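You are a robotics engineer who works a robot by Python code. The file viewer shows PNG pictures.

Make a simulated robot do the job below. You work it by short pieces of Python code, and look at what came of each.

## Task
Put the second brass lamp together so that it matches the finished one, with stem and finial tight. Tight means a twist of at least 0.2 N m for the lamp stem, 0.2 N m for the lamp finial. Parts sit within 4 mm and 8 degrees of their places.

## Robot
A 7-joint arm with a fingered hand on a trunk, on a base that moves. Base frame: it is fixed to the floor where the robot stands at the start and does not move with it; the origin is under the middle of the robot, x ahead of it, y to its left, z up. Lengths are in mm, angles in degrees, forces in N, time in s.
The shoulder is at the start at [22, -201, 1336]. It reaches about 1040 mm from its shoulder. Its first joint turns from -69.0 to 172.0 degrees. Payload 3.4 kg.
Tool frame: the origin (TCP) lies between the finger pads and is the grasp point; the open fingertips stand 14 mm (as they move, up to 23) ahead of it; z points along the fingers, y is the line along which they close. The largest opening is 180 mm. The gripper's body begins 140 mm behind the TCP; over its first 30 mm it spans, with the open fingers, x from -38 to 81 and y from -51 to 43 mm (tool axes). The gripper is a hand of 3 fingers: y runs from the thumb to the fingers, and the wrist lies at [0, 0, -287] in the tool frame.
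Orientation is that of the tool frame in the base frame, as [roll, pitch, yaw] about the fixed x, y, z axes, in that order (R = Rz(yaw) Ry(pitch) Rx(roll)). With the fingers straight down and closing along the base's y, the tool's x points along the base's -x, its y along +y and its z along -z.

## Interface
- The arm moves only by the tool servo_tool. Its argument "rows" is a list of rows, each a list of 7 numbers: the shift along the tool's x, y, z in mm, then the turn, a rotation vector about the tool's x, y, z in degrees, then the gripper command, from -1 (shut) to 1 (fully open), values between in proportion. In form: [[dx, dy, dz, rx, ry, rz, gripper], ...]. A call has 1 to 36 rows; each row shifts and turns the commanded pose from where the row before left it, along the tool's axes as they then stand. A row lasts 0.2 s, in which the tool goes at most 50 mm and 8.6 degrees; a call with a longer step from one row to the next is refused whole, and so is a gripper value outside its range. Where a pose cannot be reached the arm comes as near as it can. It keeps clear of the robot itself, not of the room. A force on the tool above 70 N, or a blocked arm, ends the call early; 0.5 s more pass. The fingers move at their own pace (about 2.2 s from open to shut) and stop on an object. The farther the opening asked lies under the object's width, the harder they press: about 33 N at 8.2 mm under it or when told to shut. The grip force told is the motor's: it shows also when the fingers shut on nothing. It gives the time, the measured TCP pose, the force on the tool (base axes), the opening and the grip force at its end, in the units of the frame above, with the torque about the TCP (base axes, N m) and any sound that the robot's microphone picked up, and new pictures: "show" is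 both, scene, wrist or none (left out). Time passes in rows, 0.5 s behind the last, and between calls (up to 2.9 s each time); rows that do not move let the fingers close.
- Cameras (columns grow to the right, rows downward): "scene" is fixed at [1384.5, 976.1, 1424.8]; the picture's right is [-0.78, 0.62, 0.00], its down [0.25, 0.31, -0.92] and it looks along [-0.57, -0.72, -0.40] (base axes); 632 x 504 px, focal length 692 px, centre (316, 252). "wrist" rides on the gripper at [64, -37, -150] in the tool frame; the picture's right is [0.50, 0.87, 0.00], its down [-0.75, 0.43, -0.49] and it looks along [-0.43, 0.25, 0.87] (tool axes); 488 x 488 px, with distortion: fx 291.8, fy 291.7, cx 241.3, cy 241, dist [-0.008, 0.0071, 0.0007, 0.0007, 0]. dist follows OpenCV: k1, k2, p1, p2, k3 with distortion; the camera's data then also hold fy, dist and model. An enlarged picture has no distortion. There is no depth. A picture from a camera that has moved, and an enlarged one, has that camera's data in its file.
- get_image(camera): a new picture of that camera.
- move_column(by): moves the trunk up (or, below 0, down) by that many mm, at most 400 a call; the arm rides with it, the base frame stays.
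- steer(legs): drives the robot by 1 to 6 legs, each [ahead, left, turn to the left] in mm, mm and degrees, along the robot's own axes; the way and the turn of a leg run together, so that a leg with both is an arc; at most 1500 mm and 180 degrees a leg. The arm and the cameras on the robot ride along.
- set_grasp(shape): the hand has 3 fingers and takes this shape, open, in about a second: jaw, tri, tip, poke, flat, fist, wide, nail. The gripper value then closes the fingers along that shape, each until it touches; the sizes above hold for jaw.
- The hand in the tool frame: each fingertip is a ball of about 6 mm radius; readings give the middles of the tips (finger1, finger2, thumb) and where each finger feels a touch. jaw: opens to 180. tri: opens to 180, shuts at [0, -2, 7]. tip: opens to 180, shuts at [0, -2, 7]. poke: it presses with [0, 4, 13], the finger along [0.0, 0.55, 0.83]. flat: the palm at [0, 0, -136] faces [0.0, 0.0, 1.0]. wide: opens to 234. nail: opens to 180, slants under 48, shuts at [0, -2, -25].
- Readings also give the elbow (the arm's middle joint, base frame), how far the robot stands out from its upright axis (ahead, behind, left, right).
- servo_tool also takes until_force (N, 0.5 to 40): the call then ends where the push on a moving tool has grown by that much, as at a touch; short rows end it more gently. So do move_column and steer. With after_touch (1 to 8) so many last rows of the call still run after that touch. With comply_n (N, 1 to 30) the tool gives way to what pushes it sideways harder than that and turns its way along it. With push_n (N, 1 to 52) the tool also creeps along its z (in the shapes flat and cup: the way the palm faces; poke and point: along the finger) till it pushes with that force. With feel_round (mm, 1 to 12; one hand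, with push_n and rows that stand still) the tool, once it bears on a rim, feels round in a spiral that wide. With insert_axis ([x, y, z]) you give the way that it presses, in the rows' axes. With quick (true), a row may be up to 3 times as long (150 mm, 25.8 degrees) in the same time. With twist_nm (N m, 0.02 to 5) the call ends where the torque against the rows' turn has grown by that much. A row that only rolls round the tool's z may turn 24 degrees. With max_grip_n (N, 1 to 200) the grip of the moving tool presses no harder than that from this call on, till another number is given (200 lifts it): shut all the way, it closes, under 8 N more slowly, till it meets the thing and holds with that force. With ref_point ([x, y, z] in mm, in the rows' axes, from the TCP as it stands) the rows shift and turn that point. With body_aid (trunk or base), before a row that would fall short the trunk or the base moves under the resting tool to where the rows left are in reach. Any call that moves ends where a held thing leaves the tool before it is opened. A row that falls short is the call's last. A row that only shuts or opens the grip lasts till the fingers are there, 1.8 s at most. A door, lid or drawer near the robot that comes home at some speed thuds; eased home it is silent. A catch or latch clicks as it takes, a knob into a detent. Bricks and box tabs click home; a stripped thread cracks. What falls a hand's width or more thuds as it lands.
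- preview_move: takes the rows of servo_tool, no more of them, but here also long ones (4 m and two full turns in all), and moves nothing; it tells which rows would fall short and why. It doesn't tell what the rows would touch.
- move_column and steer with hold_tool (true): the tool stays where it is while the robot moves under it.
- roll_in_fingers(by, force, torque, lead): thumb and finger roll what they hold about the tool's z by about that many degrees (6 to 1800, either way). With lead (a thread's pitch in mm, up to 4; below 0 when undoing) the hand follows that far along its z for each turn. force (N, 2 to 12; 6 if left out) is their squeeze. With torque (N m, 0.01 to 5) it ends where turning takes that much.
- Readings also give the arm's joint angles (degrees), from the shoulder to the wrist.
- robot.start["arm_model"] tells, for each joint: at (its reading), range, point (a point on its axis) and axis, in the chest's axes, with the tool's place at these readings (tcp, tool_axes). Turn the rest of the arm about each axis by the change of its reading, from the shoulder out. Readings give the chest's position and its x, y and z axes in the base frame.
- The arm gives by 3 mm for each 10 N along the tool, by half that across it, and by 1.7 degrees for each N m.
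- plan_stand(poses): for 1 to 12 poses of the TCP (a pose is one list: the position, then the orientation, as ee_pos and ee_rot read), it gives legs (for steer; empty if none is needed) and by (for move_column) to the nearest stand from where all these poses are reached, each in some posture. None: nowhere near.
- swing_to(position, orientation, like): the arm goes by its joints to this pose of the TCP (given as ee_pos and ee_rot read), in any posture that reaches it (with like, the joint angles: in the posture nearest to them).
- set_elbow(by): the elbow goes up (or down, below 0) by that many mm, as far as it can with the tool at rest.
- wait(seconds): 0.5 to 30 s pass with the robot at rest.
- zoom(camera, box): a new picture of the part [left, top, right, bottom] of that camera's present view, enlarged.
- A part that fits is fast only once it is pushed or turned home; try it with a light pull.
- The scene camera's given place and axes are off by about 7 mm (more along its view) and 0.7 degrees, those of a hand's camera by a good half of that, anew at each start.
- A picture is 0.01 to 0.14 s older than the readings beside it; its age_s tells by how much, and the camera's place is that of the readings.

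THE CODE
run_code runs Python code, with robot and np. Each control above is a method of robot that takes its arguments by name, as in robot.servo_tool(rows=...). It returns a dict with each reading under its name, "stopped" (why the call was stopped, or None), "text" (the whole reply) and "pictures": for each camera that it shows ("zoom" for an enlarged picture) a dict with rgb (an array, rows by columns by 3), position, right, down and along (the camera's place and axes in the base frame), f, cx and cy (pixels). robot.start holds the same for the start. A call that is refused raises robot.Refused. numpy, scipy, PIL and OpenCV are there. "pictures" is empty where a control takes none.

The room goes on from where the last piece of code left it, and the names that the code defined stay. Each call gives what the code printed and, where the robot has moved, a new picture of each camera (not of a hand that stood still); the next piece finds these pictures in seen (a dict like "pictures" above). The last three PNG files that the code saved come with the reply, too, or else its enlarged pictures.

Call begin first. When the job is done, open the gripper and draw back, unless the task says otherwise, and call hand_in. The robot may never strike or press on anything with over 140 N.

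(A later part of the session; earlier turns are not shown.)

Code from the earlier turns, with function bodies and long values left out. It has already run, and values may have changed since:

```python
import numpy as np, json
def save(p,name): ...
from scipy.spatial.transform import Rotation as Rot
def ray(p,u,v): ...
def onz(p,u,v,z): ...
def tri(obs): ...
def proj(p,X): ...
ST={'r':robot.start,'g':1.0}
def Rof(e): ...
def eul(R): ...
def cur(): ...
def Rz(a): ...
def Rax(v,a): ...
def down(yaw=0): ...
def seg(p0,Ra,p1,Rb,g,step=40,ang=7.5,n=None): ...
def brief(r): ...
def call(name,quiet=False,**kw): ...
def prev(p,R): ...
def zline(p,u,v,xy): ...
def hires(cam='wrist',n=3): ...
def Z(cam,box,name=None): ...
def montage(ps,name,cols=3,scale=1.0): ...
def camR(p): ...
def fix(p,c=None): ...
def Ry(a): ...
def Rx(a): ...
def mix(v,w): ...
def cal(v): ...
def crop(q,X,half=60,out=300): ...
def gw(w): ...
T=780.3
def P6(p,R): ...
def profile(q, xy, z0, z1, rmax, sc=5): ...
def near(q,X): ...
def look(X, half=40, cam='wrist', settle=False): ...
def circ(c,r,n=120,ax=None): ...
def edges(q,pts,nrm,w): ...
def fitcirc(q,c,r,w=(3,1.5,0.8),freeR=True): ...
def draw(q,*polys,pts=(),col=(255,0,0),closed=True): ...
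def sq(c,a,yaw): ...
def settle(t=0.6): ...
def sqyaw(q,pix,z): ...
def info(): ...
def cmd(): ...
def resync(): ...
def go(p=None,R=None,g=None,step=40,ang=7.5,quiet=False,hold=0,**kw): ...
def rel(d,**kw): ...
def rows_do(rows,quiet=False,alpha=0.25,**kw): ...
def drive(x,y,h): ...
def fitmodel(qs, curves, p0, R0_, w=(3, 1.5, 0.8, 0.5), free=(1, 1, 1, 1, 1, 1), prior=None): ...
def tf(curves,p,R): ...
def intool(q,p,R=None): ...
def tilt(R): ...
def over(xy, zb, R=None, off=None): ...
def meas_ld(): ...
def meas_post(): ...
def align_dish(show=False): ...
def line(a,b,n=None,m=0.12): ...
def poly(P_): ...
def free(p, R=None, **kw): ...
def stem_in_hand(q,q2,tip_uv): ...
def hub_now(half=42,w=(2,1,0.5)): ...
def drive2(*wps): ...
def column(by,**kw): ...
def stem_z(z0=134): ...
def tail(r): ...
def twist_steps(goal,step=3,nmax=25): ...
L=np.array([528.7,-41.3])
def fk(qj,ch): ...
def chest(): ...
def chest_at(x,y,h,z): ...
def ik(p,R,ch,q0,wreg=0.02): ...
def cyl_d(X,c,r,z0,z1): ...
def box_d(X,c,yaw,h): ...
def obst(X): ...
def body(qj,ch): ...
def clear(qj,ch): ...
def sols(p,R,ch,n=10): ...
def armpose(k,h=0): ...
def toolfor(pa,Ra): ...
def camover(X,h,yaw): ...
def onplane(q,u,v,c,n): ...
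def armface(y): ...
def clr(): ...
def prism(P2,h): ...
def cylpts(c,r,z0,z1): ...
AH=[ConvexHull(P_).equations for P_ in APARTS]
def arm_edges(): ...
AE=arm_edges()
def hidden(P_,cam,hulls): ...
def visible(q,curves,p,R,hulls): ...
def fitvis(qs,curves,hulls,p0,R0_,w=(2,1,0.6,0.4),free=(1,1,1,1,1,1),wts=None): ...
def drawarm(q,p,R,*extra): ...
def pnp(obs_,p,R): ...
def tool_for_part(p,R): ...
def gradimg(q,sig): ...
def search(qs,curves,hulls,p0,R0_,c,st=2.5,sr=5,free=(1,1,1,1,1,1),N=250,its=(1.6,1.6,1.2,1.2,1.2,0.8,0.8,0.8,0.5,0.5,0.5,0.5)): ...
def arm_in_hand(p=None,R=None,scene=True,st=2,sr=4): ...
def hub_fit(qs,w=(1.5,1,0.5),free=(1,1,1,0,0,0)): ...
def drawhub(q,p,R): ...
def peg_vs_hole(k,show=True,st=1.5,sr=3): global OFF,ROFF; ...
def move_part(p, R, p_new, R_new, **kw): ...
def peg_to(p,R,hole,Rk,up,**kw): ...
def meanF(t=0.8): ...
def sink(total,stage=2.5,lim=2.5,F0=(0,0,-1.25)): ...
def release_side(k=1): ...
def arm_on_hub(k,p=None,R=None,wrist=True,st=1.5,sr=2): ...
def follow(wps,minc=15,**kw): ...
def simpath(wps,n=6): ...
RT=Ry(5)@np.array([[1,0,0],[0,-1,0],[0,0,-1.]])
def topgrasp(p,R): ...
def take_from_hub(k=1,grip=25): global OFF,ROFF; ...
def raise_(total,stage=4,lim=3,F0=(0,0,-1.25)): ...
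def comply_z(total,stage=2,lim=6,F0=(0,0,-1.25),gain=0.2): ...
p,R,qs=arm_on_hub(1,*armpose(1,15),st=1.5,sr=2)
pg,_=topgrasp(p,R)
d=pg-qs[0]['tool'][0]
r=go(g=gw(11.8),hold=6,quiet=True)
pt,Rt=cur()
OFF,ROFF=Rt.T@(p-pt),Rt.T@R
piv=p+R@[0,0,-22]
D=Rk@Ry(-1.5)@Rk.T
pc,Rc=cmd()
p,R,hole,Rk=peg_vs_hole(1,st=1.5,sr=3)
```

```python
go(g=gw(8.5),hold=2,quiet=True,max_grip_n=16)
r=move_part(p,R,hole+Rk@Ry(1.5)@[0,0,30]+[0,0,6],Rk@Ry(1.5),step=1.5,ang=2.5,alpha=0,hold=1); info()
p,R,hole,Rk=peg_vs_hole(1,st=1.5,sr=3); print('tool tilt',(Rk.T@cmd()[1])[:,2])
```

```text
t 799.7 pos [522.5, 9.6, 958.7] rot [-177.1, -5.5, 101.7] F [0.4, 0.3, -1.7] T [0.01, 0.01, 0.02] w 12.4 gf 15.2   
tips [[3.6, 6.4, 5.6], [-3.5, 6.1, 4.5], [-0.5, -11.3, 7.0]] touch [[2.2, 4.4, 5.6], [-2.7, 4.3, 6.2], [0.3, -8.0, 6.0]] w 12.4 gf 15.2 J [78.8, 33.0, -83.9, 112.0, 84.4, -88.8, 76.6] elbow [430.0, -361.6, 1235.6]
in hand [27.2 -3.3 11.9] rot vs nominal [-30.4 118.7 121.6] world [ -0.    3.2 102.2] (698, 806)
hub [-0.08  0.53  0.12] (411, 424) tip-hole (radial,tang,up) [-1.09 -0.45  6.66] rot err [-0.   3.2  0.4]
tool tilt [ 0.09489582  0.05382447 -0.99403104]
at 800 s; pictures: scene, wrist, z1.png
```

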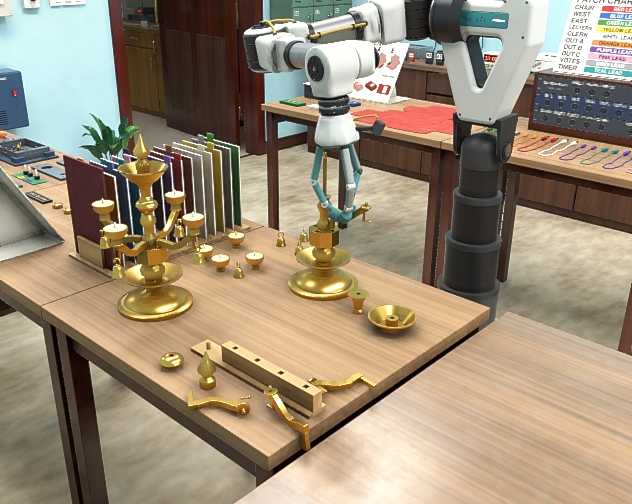

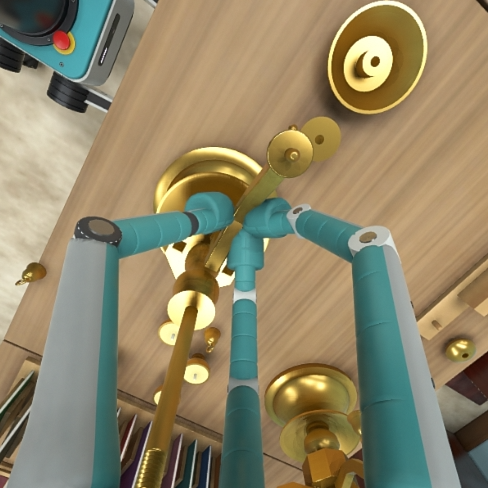

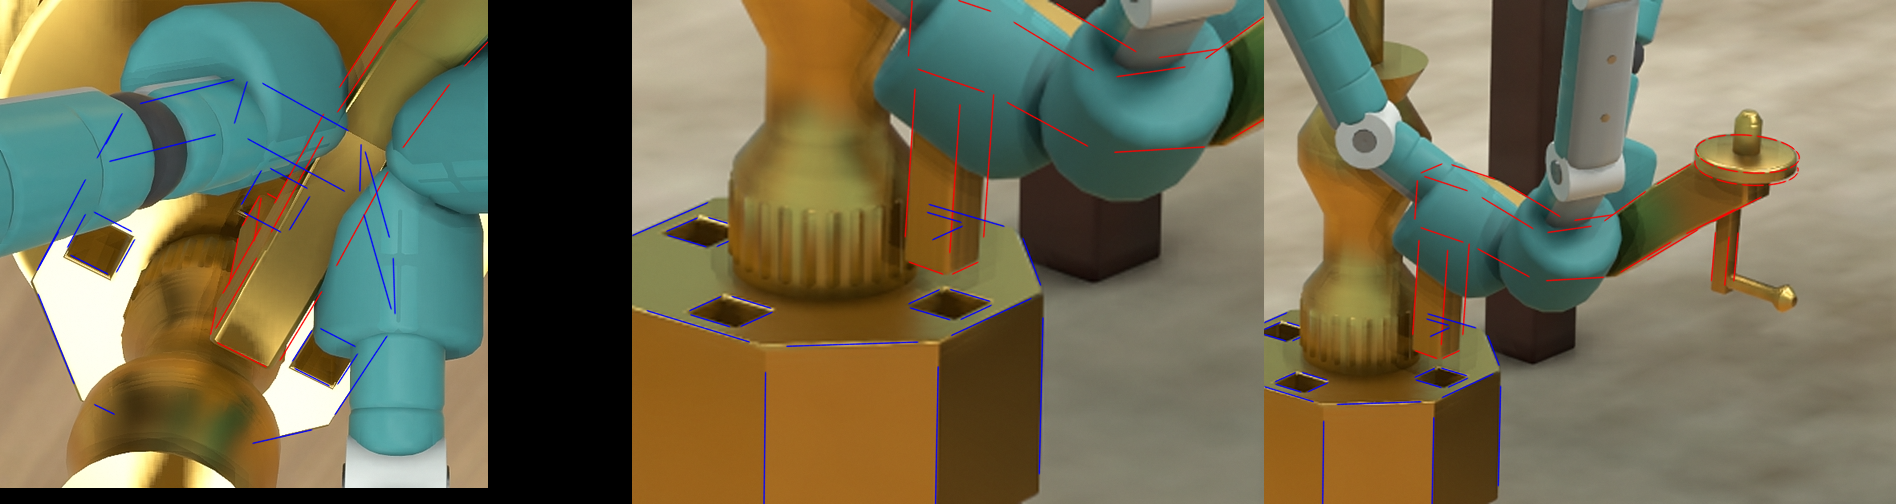

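```python
settle(2); p,R,hole,Rk=peg_vs_hole(1,show=False,st=0.8,sr=2); info()
def aim(p,R,hole,Rk,up,pitch=0,**kw):
    Rn=Rk@Ry(pitch); return move_part(p,R,hole+Rn@[0,0,30]+[0,0,up],Rn,step=1.2,ang=1.2,alpha=0,hold=1,quiet=True,**kw)
e=np.degrees(Rot.from_matrix(Rk.T@R).as_rotvec())[1]
aim(p,R,hole,Rk,2.5,pitch=max(2,e-1.5)); settle()
p,R,hole,Rk=peg_vs_hole(1,st=0.8,sr=1.5); print('tool tilt',(Rk.T@cmd()[1])[:,2])
```

```text
in hand [27.2 -3.5 11.7] rot vs nominal [-30.7 118.7 121.2] world [  0.2   3.2 101.8] (690, 794)
hub [-0.13  0.47  0.08] (408, 421) tip-hole (radial,tang,up) [-0.94 -0.09  6.94] rot err [ 0.2  3.2 -0.1]
tips [[3.6, 6.4, 5.6], [-3.5, 6.1, 4.5], [0.2, -12.1, 7.1]] touch [[1.9, 3.2, 7.0], [-2.6, 3.7, 6.4], [0.2, -8.4, 5.9]] w 12.4 gf 14.6 J [78.8, 33.0, -83.9, 112.0, 84.4, -88.7, 76.6] elbow [430.0, -361.6, 1235.6]
in hand [27.  -3.8 11.9] rot vs nominal [-30.9 118.7 121.2] world [1.000e-01 1.900e+00 1.019e+02] (676, 792)
hub [0.07 0.59 0.25] (430, 446) tip-hole (radial,tang,up) [-0.47  0.43  2.74] rot err [0.1 1.9 0. ]
tool tilt [ 0.11523393  0.0506308  -0.99204721]
at 803 s; pictures: scene, wrist, z1.png
```

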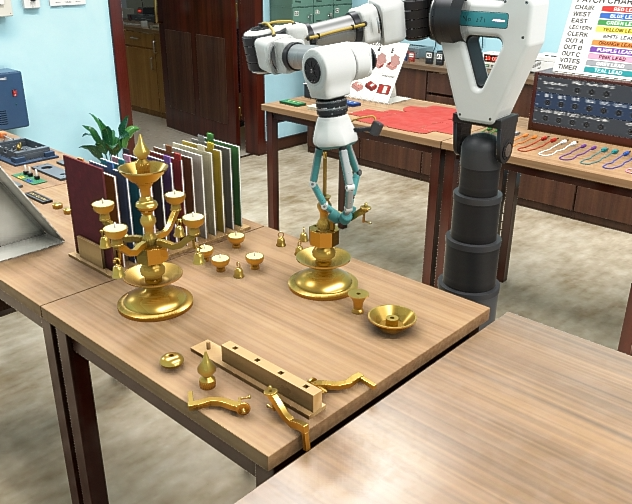

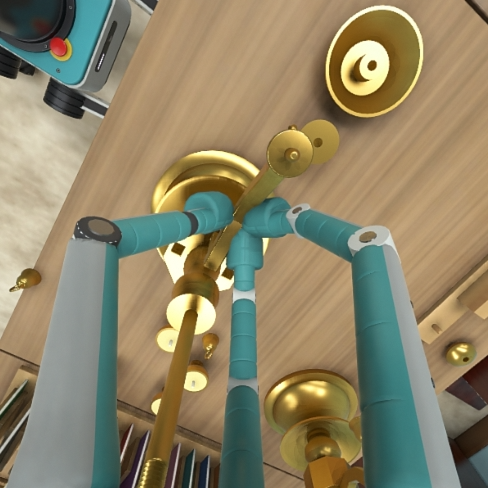

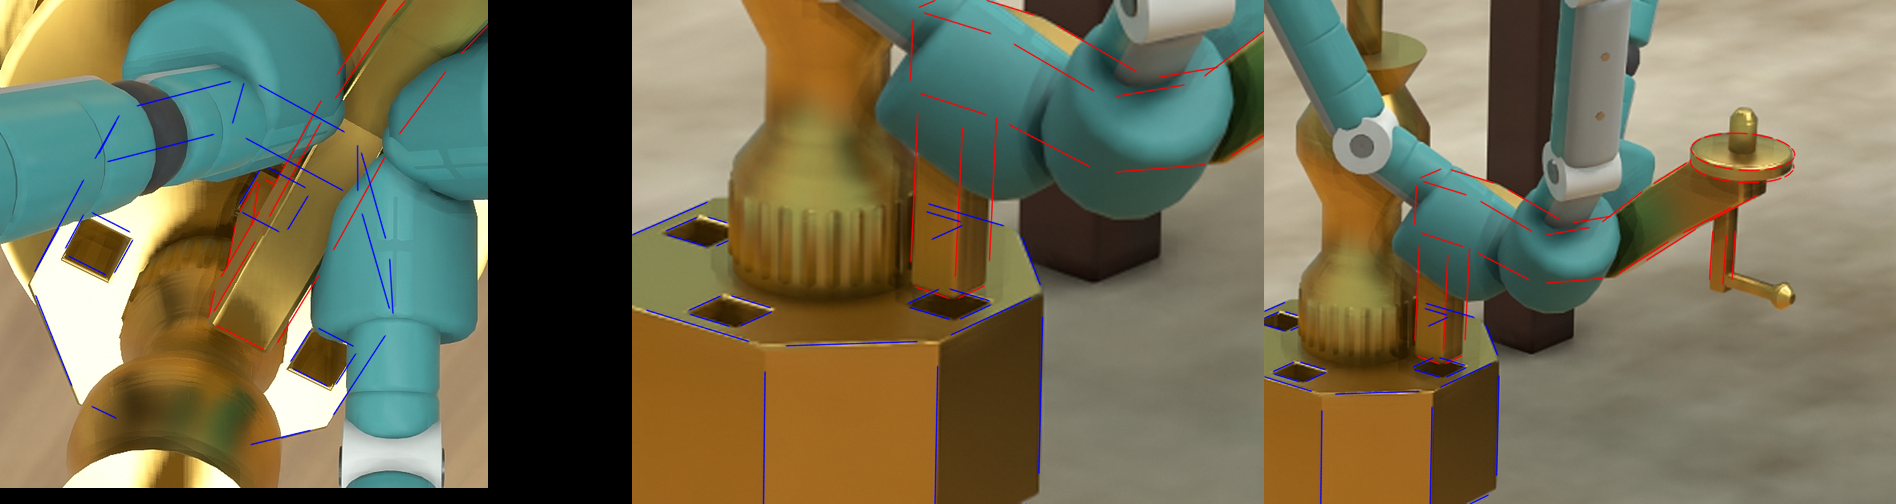

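```python
def arc(deg,n=None,**kw):
    n=n or int(abs(deg)/4)+1; pc,Rc=cmd(); rows=[]; c=np.array([*L,0]); p0,Ra=pc,Rc
    for i in range(1,n+1):
        D=Rz(deg*i/n); p1=c+D@(pc-c); Rb=D@Rc; rows+=seg(p0,Ra,p1,Rb,ST['g'],n=1); p0,Ra=p1,Rb
    print(robot.preview_move(rows=rows)['text'].split('\n')[0])
    return rows_do(rows,**kw)
go(cmd()[0]+Rk@[7,0,6],step=2,quiet=True,alpha=0)
r=arc(90,until_force=4,alpha=0); settle(); info(); print(clr())
p,R,hole,Rk=peg_vs_hole(2,st=0.8,sr=1.5)
```

```text
every row is in reach
t 809.8 pos [469.8, -51.0, 960.8] rot [-177.0, -6.9, -168.6] F [0.2, -0.4, -2.9] T [0.01, -0.04, 0.01] w 10.8 gf 10.7   
tips [[4.3, 5.6, 4.8], [-3.7, 5.8, 4.3], [0.2, -12.1, 7.1]] touch [[2.8, 4.5, 5.9], [-1.7, 4.2, 6.0], [0.4, -7.5, 7.7]] w 10.8 gf 10.4 J [81.2, 36.7, -87.1, 120.8, 88.3, -95.6, -7.3] elbow [424.3, -386.5, 1251.2]
(13, 'lamp')
in hand [27.1 -3.4 12.3] rot vs nominal [-34.1 119.3 122.7] world [  -0.6    4.6 -168.3] (681, 799)
hub [-0.08  0.12  0.04] (503, 529) tip-hole (radial,tang,up) [ 6.9  -0.4   9.43] rot err [-0.6  4.6 -0.1]
at 810 s; pictures: scene, wrist, z1.png
```

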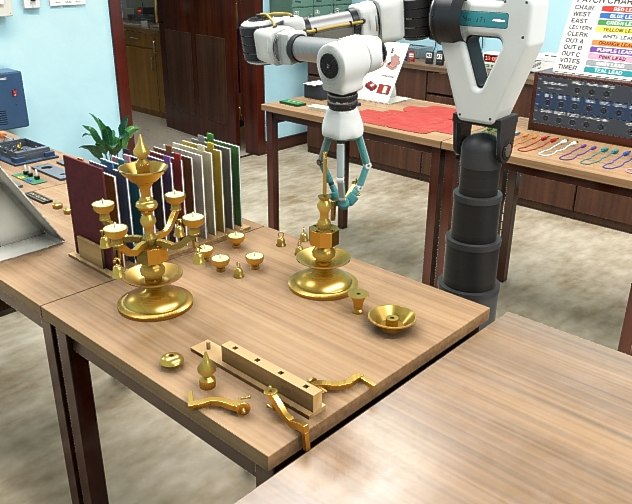

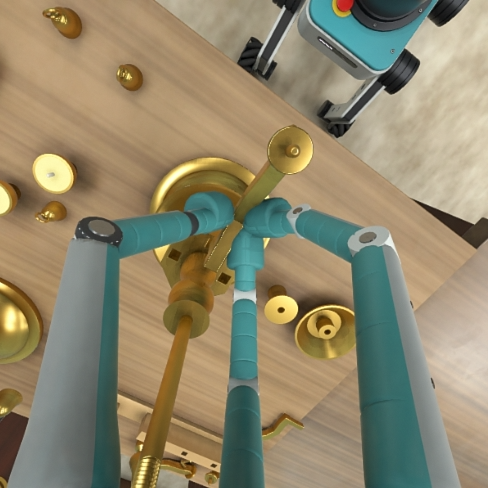

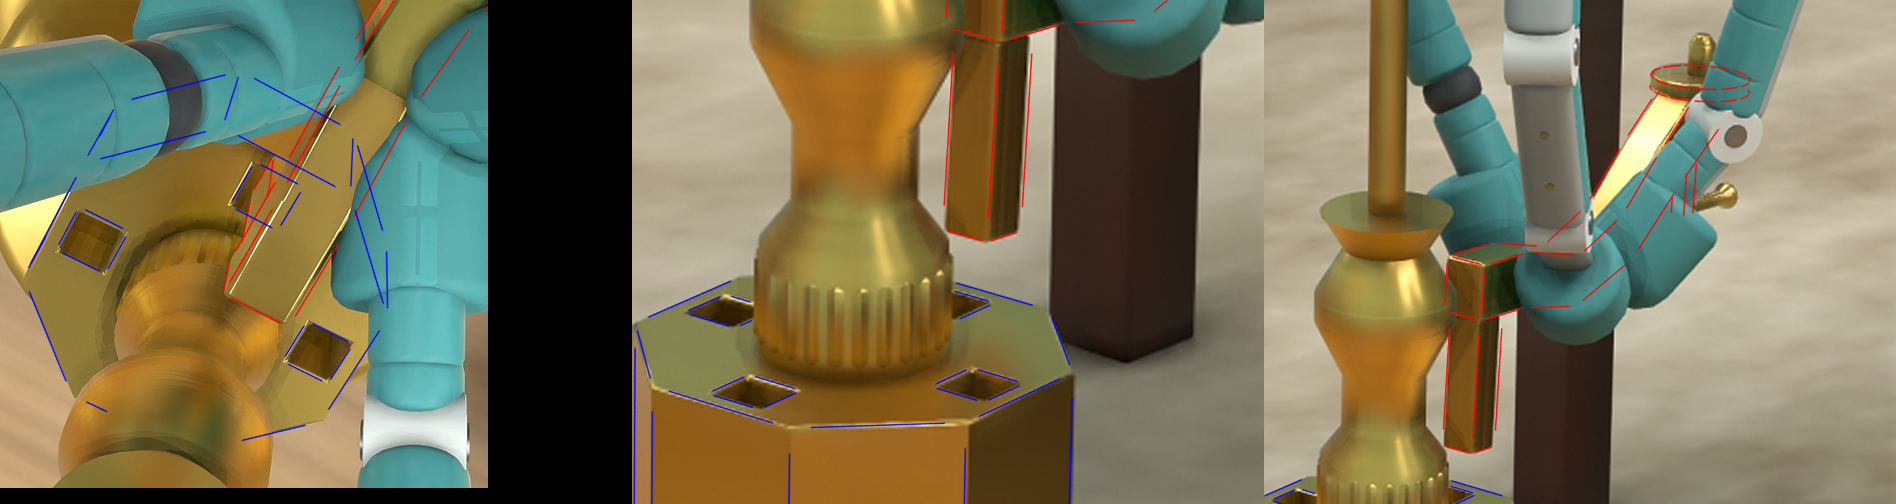

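```python
go(g=gw(5),hold=1,quiet=True,max_grip_n=16)
aim(p,R,hole,Rk,6,pitch=2.5); settle(); p,R,hole,Rk=peg_vs_hole(2,show=False,st=0.8,sr=1.5)
aim(p,R,hole,Rk,2.2,pitch=2.2); settle(); p,R,hole,Rk=peg_vs_hole(2,show=False,st=0.8,sr=1.5)
e=hole-(p+R@[0,0,-30]); up=-e[2]
if np.linalg.norm(e[:2])>0.35: rel([e[0]*0.9,e[1]*0.9,0],quiet=True,alpha=0,hold=1)
ok=sink(up+8,stage=2,lim=1.8); info()
p,R,hole,Rk=peg_vs_hole(2,st=0.8,sr=1.5); print('tool tilt',(Rk.T@cmd()[1])[:,2])
```

```text
in hand [27.1 -2.8 13.1] rot vs nominal [-34.8 120.6 121.8] world [   0.6    3.7 -167.7] (661, 749)
hub [-0.24 -0.14 -0.05] (474, 502) tip-hole (radial,tang,up) [-0.57 -0.24  5.92] rot err [0.6 3.7 0.5]
in hand [27.6 -2.8 13.5] rot vs nominal [-34.8 120.6 122. ] world [   0.     2.1 -168.1] (643, 725)
hub [-0.41 -0.4  -0.18] (497, 517) tip-hole (radial,tang,up) [-0.72  0.04  0.47] rot err [0.  2.1 0. ]
2 F [ 0.1  0.1 -0.1] T [0.02, 0.02, -0.04] z 953.8
4 F [-0.   0.2  0. ] T [0.03, -0.01, 0.03] z 951.4
6 F [ 0.6 -0.2 -0.2] T [0.04, -0.02, -0.01] z 950.7
8 F [-0.2  0.1 -0. ] T [-0.02, 0.0, 0.01] z 946.9
8.5 F [ 0.2 -0.3  0. ] T [0.02, -0.01, -0.01] z 947.4
tips [[4.3, 5.6, 4.8], [-3.7, 5.8, 4.3], [0.6, -11.1, 7.1]] touch [None, None, [-0.3, -7.7, 5.7]] w 10.9 gf 15.8 J [80.2, 35.2, -87.5, 115.5, 90.0, -95.4, -10.9] elbow [425.5, -377.8, 1242.9]
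in hand [27.3 -2.7 13.8] rot vs nominal [-35.3 120.4 122.3] world [  -0.2    2.4 -168.2] (651, 732)
hub [ 0.17 -0.03  0.13] (491, 520) tip-hole (radial,tang,up) [-0.82 -0.19 -7.98] rot err [-0.2  2.4 -0. ]
tool tilt [ 0.17622122  0.05049235 -0.98305473]
at 822 s; pictures: scene, wrist, z1.png
```

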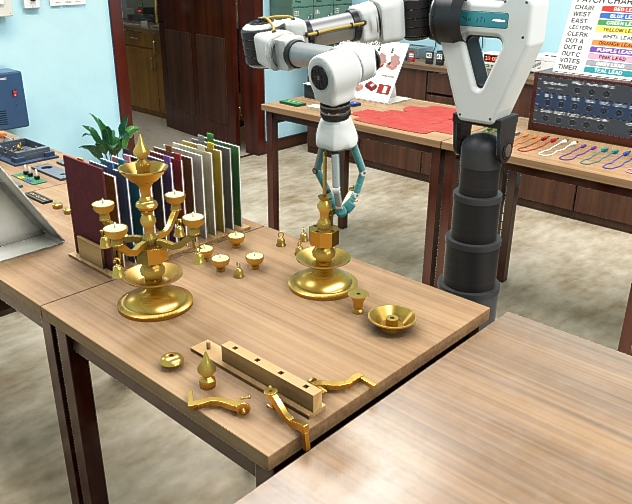

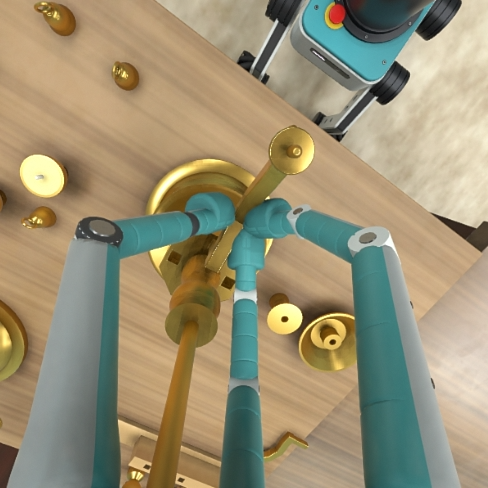

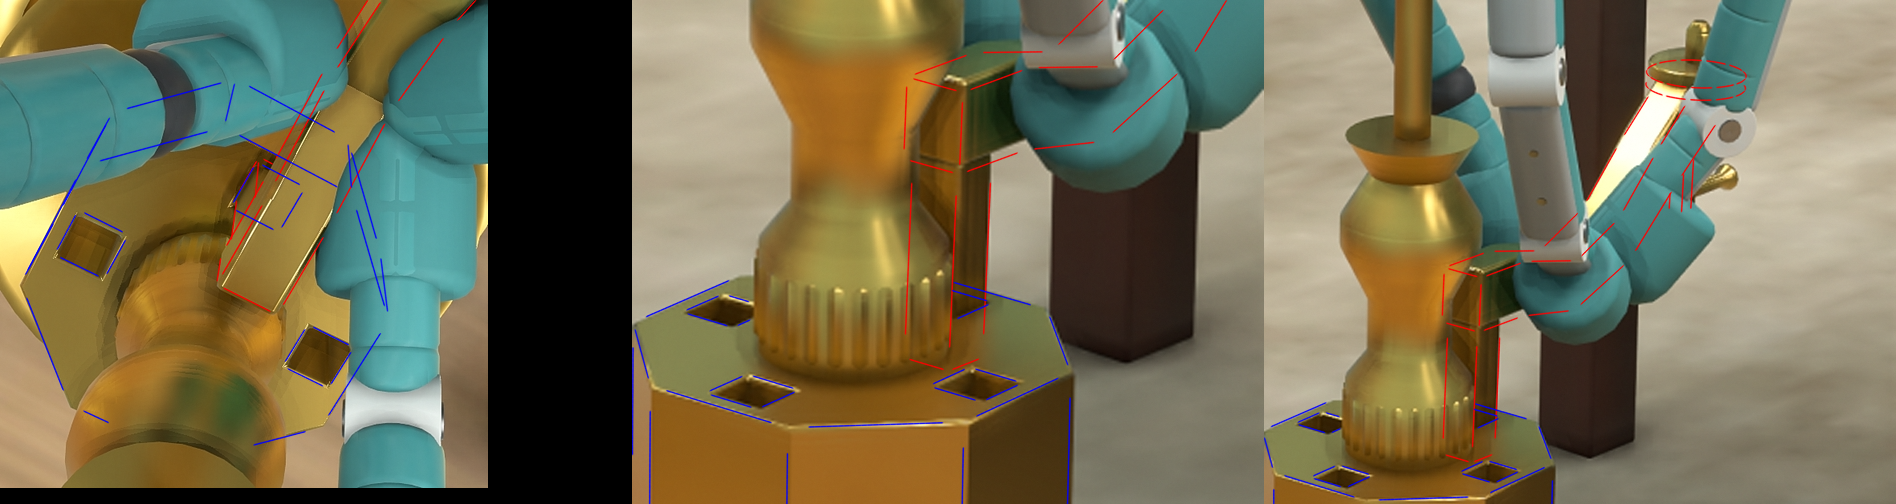

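```python
r=go(g=gw(25),hold=3,max_grip_n=200,alpha=0)
PT=np.array([29,-4.5,3.5])-RT[:,2]*7
pg,Rg=topgrasp(*armpose(2,22)); r=go(pg+[0,0,10],Rg,step=2,ang=2,until_force=3,alpha=0); settle()
p,R,qs=arm_on_hub(2,armpose(2,21)[0],armpose(2)[1]@Ry(4),st=1.5,sr=2); montage([drawarm(x,p,R) for x in qs],'z1.png',cols=2,scale=0.8)
```

```text
t 823.6 pos [477.2, -50.0, 945.1] rot [-177.1, -10.2, -168.6] F [-0.5, 0.1, 0.5] T [-0.01, 0.02, -0.02] w 25.0 gf 0.1   
t 825.8 pos [475.8, -47.8, 951.4] rot [-179.9, 4.9, -168.1] F [0.0, -0.5, 0.0] T [-0.01, 0.01, -0.01] w 25.0 gf 0.0   
arm 2 off [ 1.9  0.5 21.5] rot [-1.6  4.2  0.8] (439, 540)
at 826 s; pictures: scene, wrist, z1.png
```

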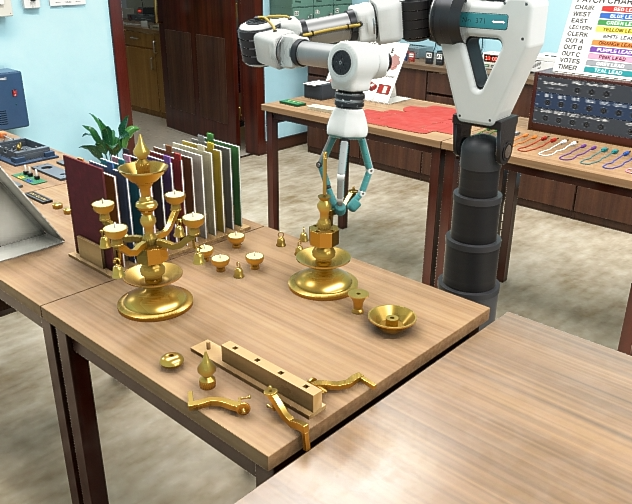

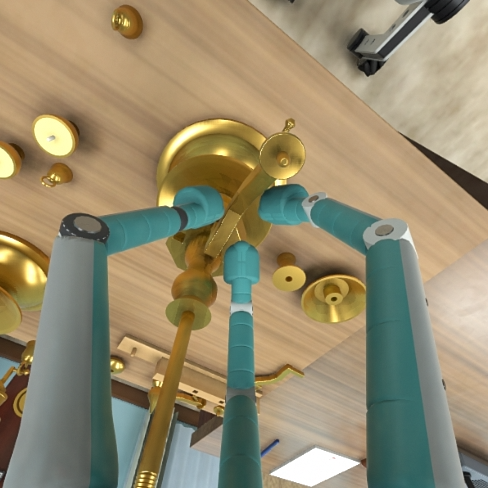

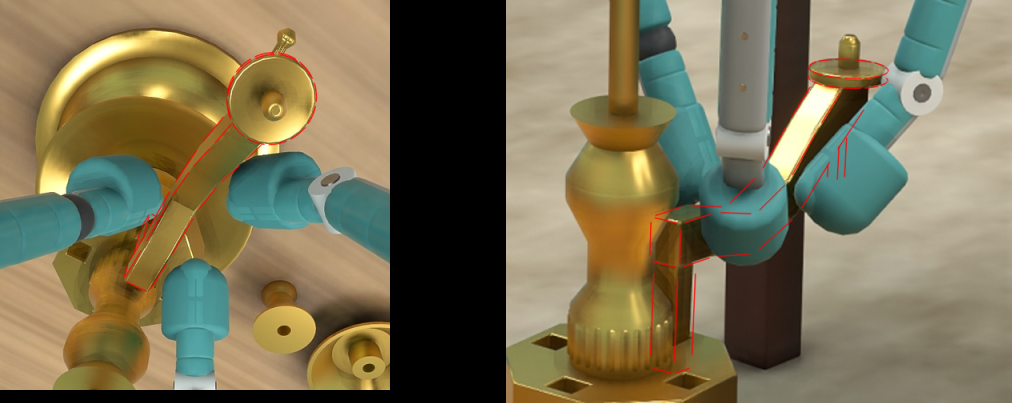

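```python
def regrip_sink(k,p,R,q,x0=32):
    global OFF,ROFF
    Rk=armpose(k)[1]; e=np.degrees(Rot.from_matrix(Rk.T@R).as_rotvec())[1]; h=(p-armpose(k)[0])[2]
    pg=p+R@(np.array([x0,-4.5,4.0])-RT[:,2]*7); Rg=Rk@Ry(e)@RT; d=pg-q['tool'][0]
    r=go(cmd()[0]+d,Rg,step=1.5,ang=1.5,until_force=3.5,alpha=0,quiet=True)
    for w in [18,12]: r=go(g=gw(w),hold=4,quiet=True)
    print(r['grasp_force'],r['fingertips'],r['mean force'])
    piv=p+R@[0,0,-(30+h)/2]; D=Rk@Ry(-(e-0.3))@Rk.T; pc,Rc=cmd(); go(piv+D@(pc-piv),D@Rc,step=1,ang=0.8,alpha=0,quiet=True,hold=2)
    return comply_z(-(h+2),stage=2.5,lim=2.8)
ok=regrip_sink(2,p,R,qs[0]); info()
p,R,qs=arm_on_hub(2,*armpose(2,cur()[0][2]-T-131-11),st=1.5,sr=2); montage([drawarm(x,p,R) for x in qs],'z1.png',cols=2,scale=0.8)
```

```text
10.3 [[5.2, 4.6, 5.1], [-3.7, 3.7, 4.8], [0.3, -13.0, 6.2]] [0.62, -0.13, 0.37]
2.5 [-2.2  0.7  2. ] 943.9; 5.0 [-3.5 -0.3  5. ] 941.2; LIMIT
tips [[5.8, 3.0, 4.6], [-3.5, 2.8, 4.0], [-0.5, -14.7, 5.9]] touch [[4.3, -0.5, 5.5], [-2.6, -0.4, 6.3], [0.7, -11.3, 5.9]] w 15.3 gf 12.7 J [78.6, 41.9, -91.0, 131.1, 71.5, -89.0, -2.2] elbow [402.1, -419.4, 1234.2]
arm 2 off [ 1.9  1.4 20.9] rot [-3.9  4.   1.1] (412, 459)
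at 838 s; pictures: scene, wrist, z1.png
```

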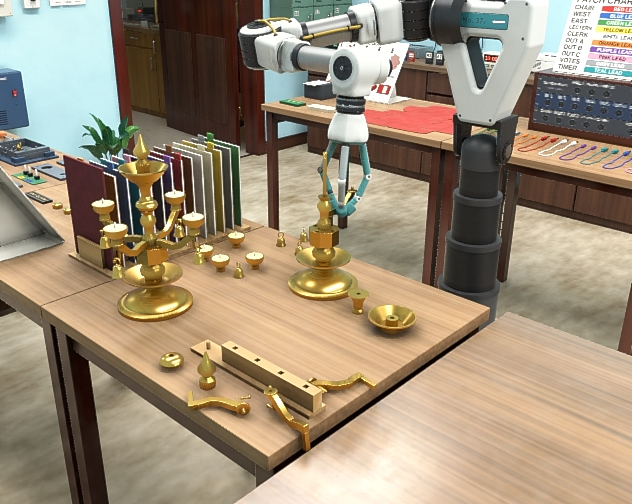

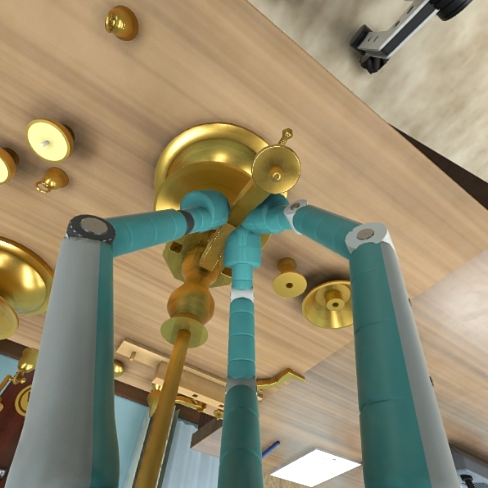

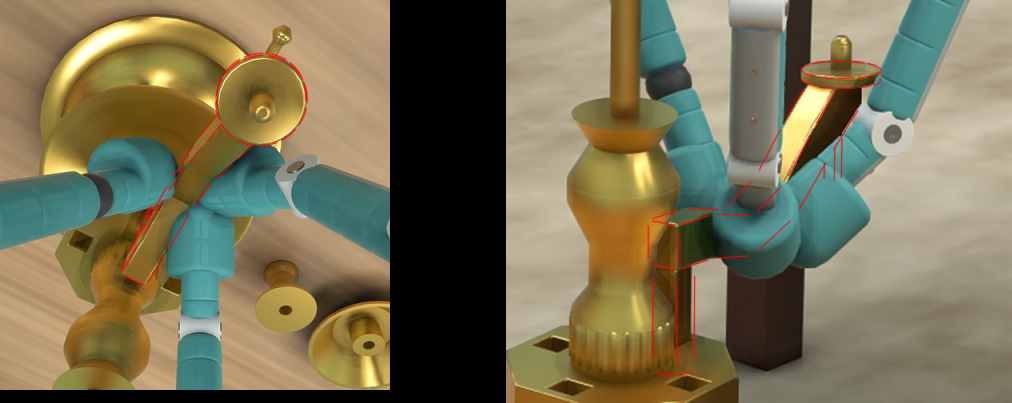

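```python
rel([0,0,3],step=1.5,quiet=True,alpha=0); go(g=gw(26),hold=3,quiet=True,alpha=0); rel([0,0,8],quiet=True); settle()
p,R,qs=arm_on_hub(2,armpose(2,21)[0],armpose(2)[1]@Ry(4),st=1.5,sr=2)
RT0=np.array([[1,0,0],[0,-1,0],[0,0,-1.]])
def regrip_sink(k,p,R,q,x0=43,z0=7.3):
    Rk=armpose(k)[1]; e=np.degrees(Rot.from_matrix(Rk.T@R).as_rotvec())[1]; h=(p-armpose(k)[0])[2]
    pg=p+R@(np.array([x0,-4.5,z0+7])); Rg=Rk@Ry(e)@RT0; d=pg-q['tool'][0]
    r=go(cmd()[0]+[d[0],d[1],0],Rg,step=2,ang=1.5,until_force=3.5,alpha=0,quiet=True); r=rel([0,0,d[2]],step=1.5,until_force=3.5,alpha=0,quiet=True)
    for w in [18,12.3]: r=go(g=gw(w),hold=4,quiet=True)
    print(r['grasp_force'],r['fingertips'],r['mean force'])
    piv=p+R@[0,0,-(30+h)/2]; D=Rk@Ry(-(e+0.5))@Rk.T; pc,Rc=cmd(); r=go(piv+D@(pc-piv),D@Rc,step=1,ang=0.8,alpha=0,quiet=True,hold=3); print(r['mean force'])
    return comply_z(-(h+2),stage=2.5,lim=2.8)
ok=regrip_sink(2,p,R,qs[0]); info()
p,R,qs=arm_on_hub(2,*armpose(2,max(0,cur()[0][2]-T-131-14)),st=1.5,sr=2); montage([drawarm(x,p,R) for x in qs],'z1.png',cols=2,scale=0.8)
```

```text
arm 2 off [ 1.5  1.5 21. ] rot [-3.4  3.8  0.9] (451, 549)
6.8 [[6.3, 4.2, 5.2], [-3.9, 5.1, 3.9], [0.2, -12.1, 7.2]] [0.45, -0.11, 0.38]
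[-0.69, 0.35, -1.07]
2.5 [-2.2  0.2  2.2] 944.0; 5.0 [-3.6  0.5  4.3] 943.7; LIMIT
tips [[7.7, 4.7, 6.0], [-2.7, 4.6, 3.9], [-0.6, -13.5, 6.9]] touch [[8.5, 0.5, 5.7], [-3.6, 0.1, 4.8], [0.3, -9.7, 7.5]] w 14.3 gf 8.2 J [79.1, 41.4, -89.0, 128.4, 79.1, -90.3, -4.7] elbow [407.7, -415.2, 1238.3]
arm 2 off [ 1.   0.7 20.4] rot [-10.    3.7  -0.8] (386, 465)
at 855 s; pictures: scene, wrist, z1.png
```

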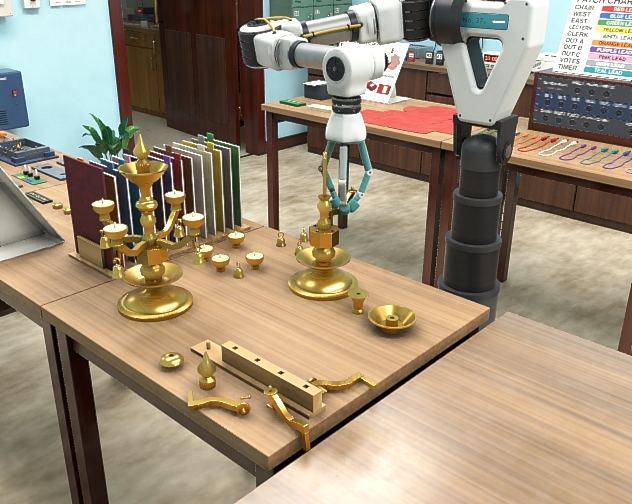

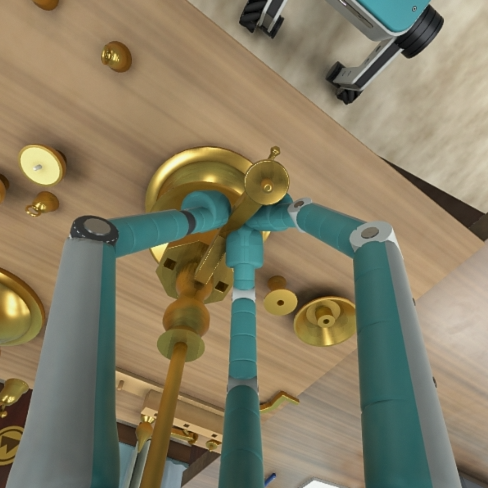

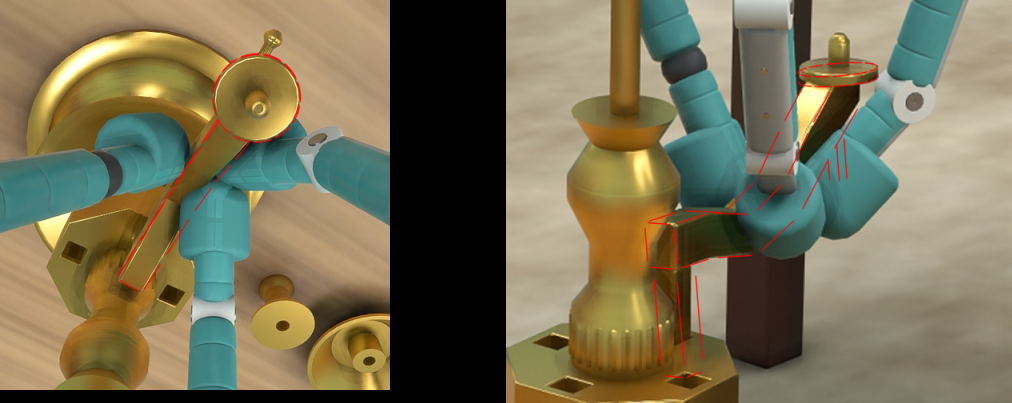

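```python
AE2=[c for c in AE if c[:,2].min()>-8]
def arm_state(k,h0,e0=2,show=False,yaw0=0):
    # arm constrained to its hole: height, pitch, yaw (small roll)
    p0,Rk=armpose(k,h0); R=Rk@Rz(yaw0)@Ry(e0); p=p0+Rk@[np.sin(np.radians(e0))*(h0+30)/2,0,0]
    qs=[look(p+R@[45,0,15],60),look(p+R@[38,0,5],50,'scene')]
    p,R=search(qs,AE2,AH,p,R,np.array([0,0,-15.]),1.2,2,free=(1,1,1,0.2,1,1),its=(1.2,1.2,0.8,0.8,0.8,0.5,0.5,0.5))
    p,R,n=fitvis(qs,AE2,AH,p,R,w=(0.8,0.5,0.4),free=(1,1,1,0,1,1))
    o=Rk.T@(p-armpose(k)[0]); e=np.degrees(Rot.from_matrix(Rk.T@R).as_rotvec()); print('  arm',o.round(1),e.round(1),n)
    if show: montage([drawarm(x,p,R) for x in qs],'z1.png',cols=2,scale=0.8)
    return p,R,o[2],e[1],qs
h,e=21,4
for i in range(4):
    r=rel([0.3,0,2.5],step=1.3,alpha=0,quiet=True,hold=3); print(r['mean force'],r['ee_pos'],r['grasp_force'])
    p,R,h,e,qs=arm_state(2,h,e,show=True)
    if r['mean force'][2]<-4 or h>23: break
```

```text
[-1.55, 0.69, 0.61] [464.1, -53.6, 944.3] 7.8
  arm [ 0.7  1.7 20.5] [-1.1  2.6  2.5] (365, 432)
[-0.6, 1.22, -1.46] [463.8, -54.6, 945.8] 7.7
  arm [ 0.6  2.6 20.3] [-1.1  0.8  2.6] (357, 429)
[0.78, 1.75, -3.23] [465.0, -53.9, 948.9] 7.6
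  arm [-1.   1.4 21.1] [-1.5 -1.5  2.5] (368, 436)
[0.4, -0.18, -1.35] [464.5, -54.0, 950.6] 9.1
  arm [ 0.   2.2 24.4] [-0.4 -0.4  3. ] (362, 415)
at 860 s; pictures: scene, wrist, z1.png
```

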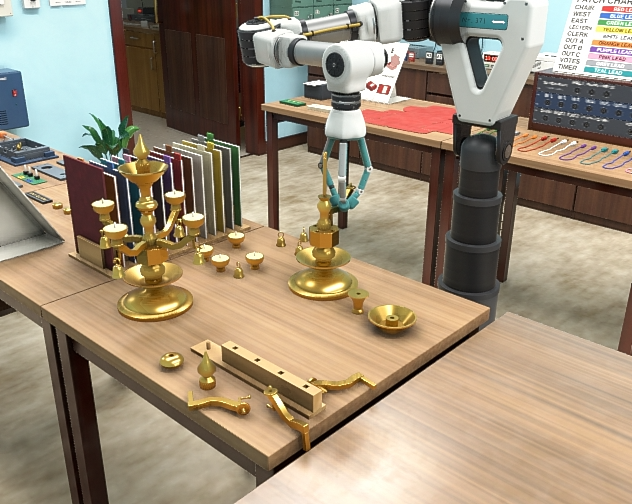

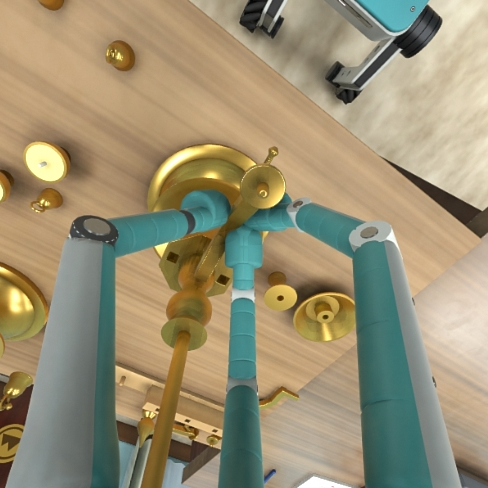

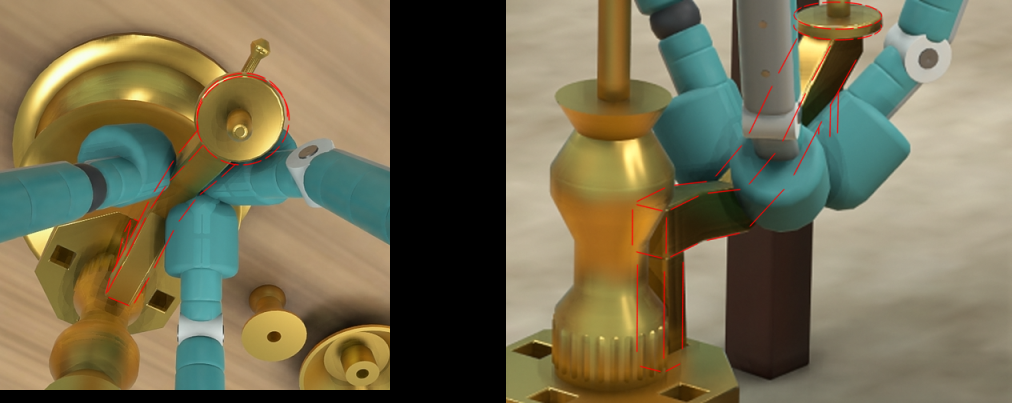

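```python
Rk=armpose(2)[1]
pin_=p+R@[43,0,7]; want=armpose(2,h)[0]+Rk@[43,0,7]; d=want-pin_; print(Rk.T@d)
r=rel([d[0]*0.85,d[1]*0.85,-0.5],step=1,alpha=0,quiet=True,hold=3); print(r['mean force'])
p,R,h,e,qs=arm_state(2,h,0)
ok=comply_z(-10,stage=2.5,lim=2.0)
p,R,h,e,qs=arm_state(2,cur()[0][2]-T-131-14.7,0,show=True)
```

```text
[ 0.06697643 -4.56745532 -0.25361755]
[-0.19, -0.58, -0.78]
  arm [ 0.   1.1 23.3] [-0.5 -1.4 -1.6] (371, 452)
2.5 [ 0.2 -0.5  0.2] 949.8; 5.0 [-0.1  0.   0.4] 946.7; 7.5 [ 0.1 -0.3 -0.1] 945.6; 10.0 [-0.2 -0.7  0.2] 941.6; 
  arm [ 0.2  0.3 13.2] [-0.7 -0.5 -2. ] (378, 472)
at 869 s; pictures: scene, wrist, z1.png
```

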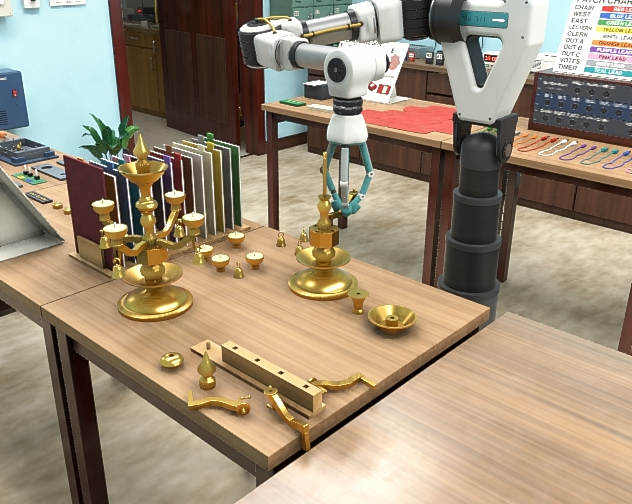

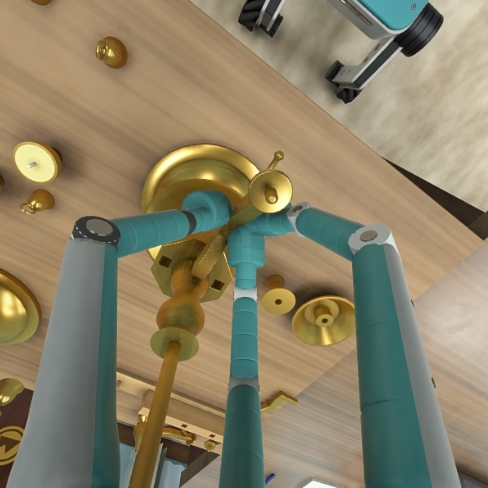

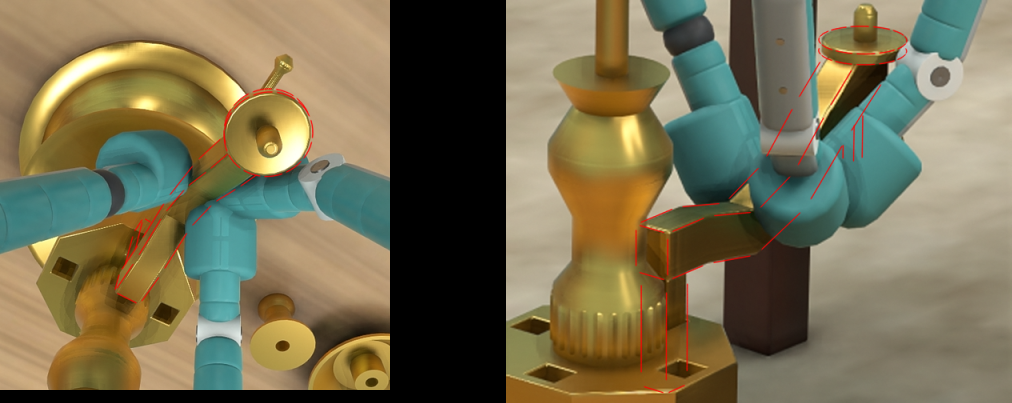

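```python
go(cmd()[0]+Rk@[0,0.8,0],quiet=True,alpha=0)
ok=comply_z(-15.5,stage=2.5,lim=2.2)
go(g=gw(27),hold=3,quiet=True,alpha=0); rel([0,0,30],step=3,until_force=3); settle()
p,R,h,e,qs=arm_state(2,0.5,1,show=True)
```

```text
2.5 [ 0.2 -0.4  2.2] 940.0; LIMIT
t 876.4 pos [464.9, -50.7, 968.9] rot [179.9, -0.4, -168.2] F [0.2, -0.7, 0.1] T [0.02, 0.0, 0.01] w 26.4 gf 0.0   
  arm [-1.8 -2.7  1.5] [ 0.4  1.6 -0.4] (374, 453)
at 877 s; pictures: scene, wrist, z1.png
```

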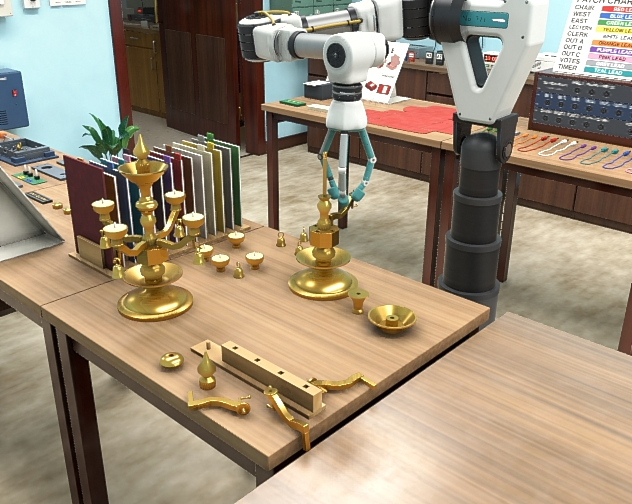

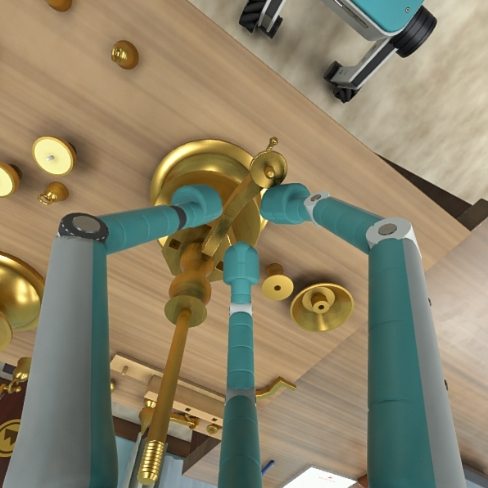

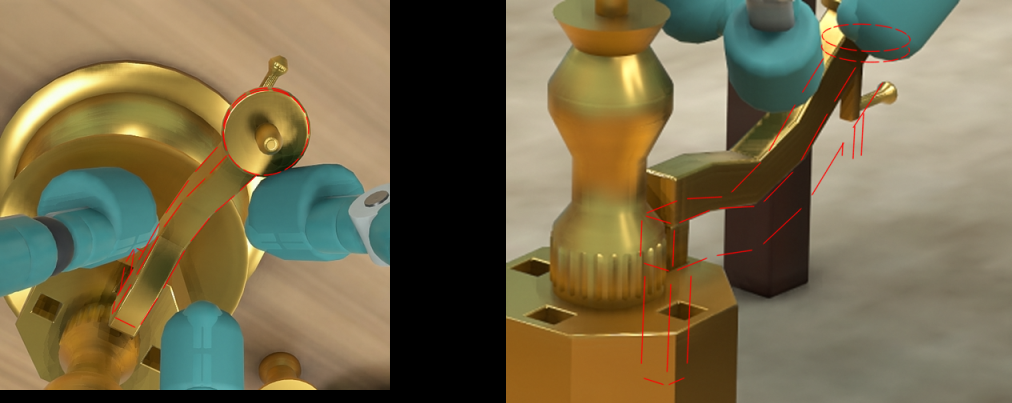

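```python
def press_root(k,h,side=1,force=9):
    p0,Rk=armpose(k); rho=60
    Rg=Rk@RT0 if side==1 else Rk@Rz(180)@RT0
    top=p0+Rk@[6,-side*rho,25.2]
    pc=cmd()[0]; go([pc[0],pc[1],max(pc[2],T+131+100)],step=10,quiet=True,until_force=5)
    go([pc[0],pc[1],max(pc[2],T+131+100)]+Rk@[15,0,0],step=10,quiet=True,until_force=5)
    r=go(top+Rk@[20,0,75],Rg,g=gw(2*(rho-6)),step=6,hold=3,quiet=True,until_force=4); settle()
    if r['stopped']: return
    tip=cur()[0]+cur()[1]@np.array(ST['r']['fingertips'][2]); print('thumb in arm frame',(Rk.T@(tip-p0)).round(1))
    r=go(top+[0,0,h+8],step=5,until_force=3.5,quiet=True); settle()
    if r['stopped']: return
    tip=cur()[0]+cur()[1]@np.array(ST['r']['fingertips'][2]); print('thumb in arm frame',(Rk.T@(tip-p0)).round(1))
    r=go(top+[0,0,-6],step=1.2,until_force=force,alpha=0); print(meanF()); info()
    tip=cur()[0]+cur()[1]@np.array(ST['r']['fingertips'][2]); print('thumb in arm frame',(Rk.T@(tip-p0)).round(1))
    return look(p0+Rk@[10,0,15],45,'scene')
a=press_root(2,13); save(a,'z1.png')
```

```text
thumb in arm frame [27.2  2.  91.7]
thumb in arm frame [ 7.6  2.5 37.2]
t 892.9 pos [487.8, 11.3, 936.1] rot [-179.2, -0.1, -168.1] F [0.0, 0.9, 2.4] T [-0.12, -0.05, 0.01] w 108.4 gf 0.0 STOP: stopped in row 23: the force on the tool changed by as much as was asked; the commanded pose now lies on the row's line, as far along as the tool got 
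[0.31 0.03 3.05]
tips [[52.2, 31.0, 7.3], [-51.9, 30.2, 8.3], [0.2, -59.9, 7.1]] touch [None, None, [-2.1, -64.0, 13.4]] w 108.4 gf 0.0 J [79.8, 30.8, -89.9, 118.3, 78.9, -90.2, -4.2] elbow [433.7, -346.9, 1232.6]
thumb in arm frame [ 7.5  0.2 18.5]
at 894 s; pictures: scene, wrist, z1.png
```

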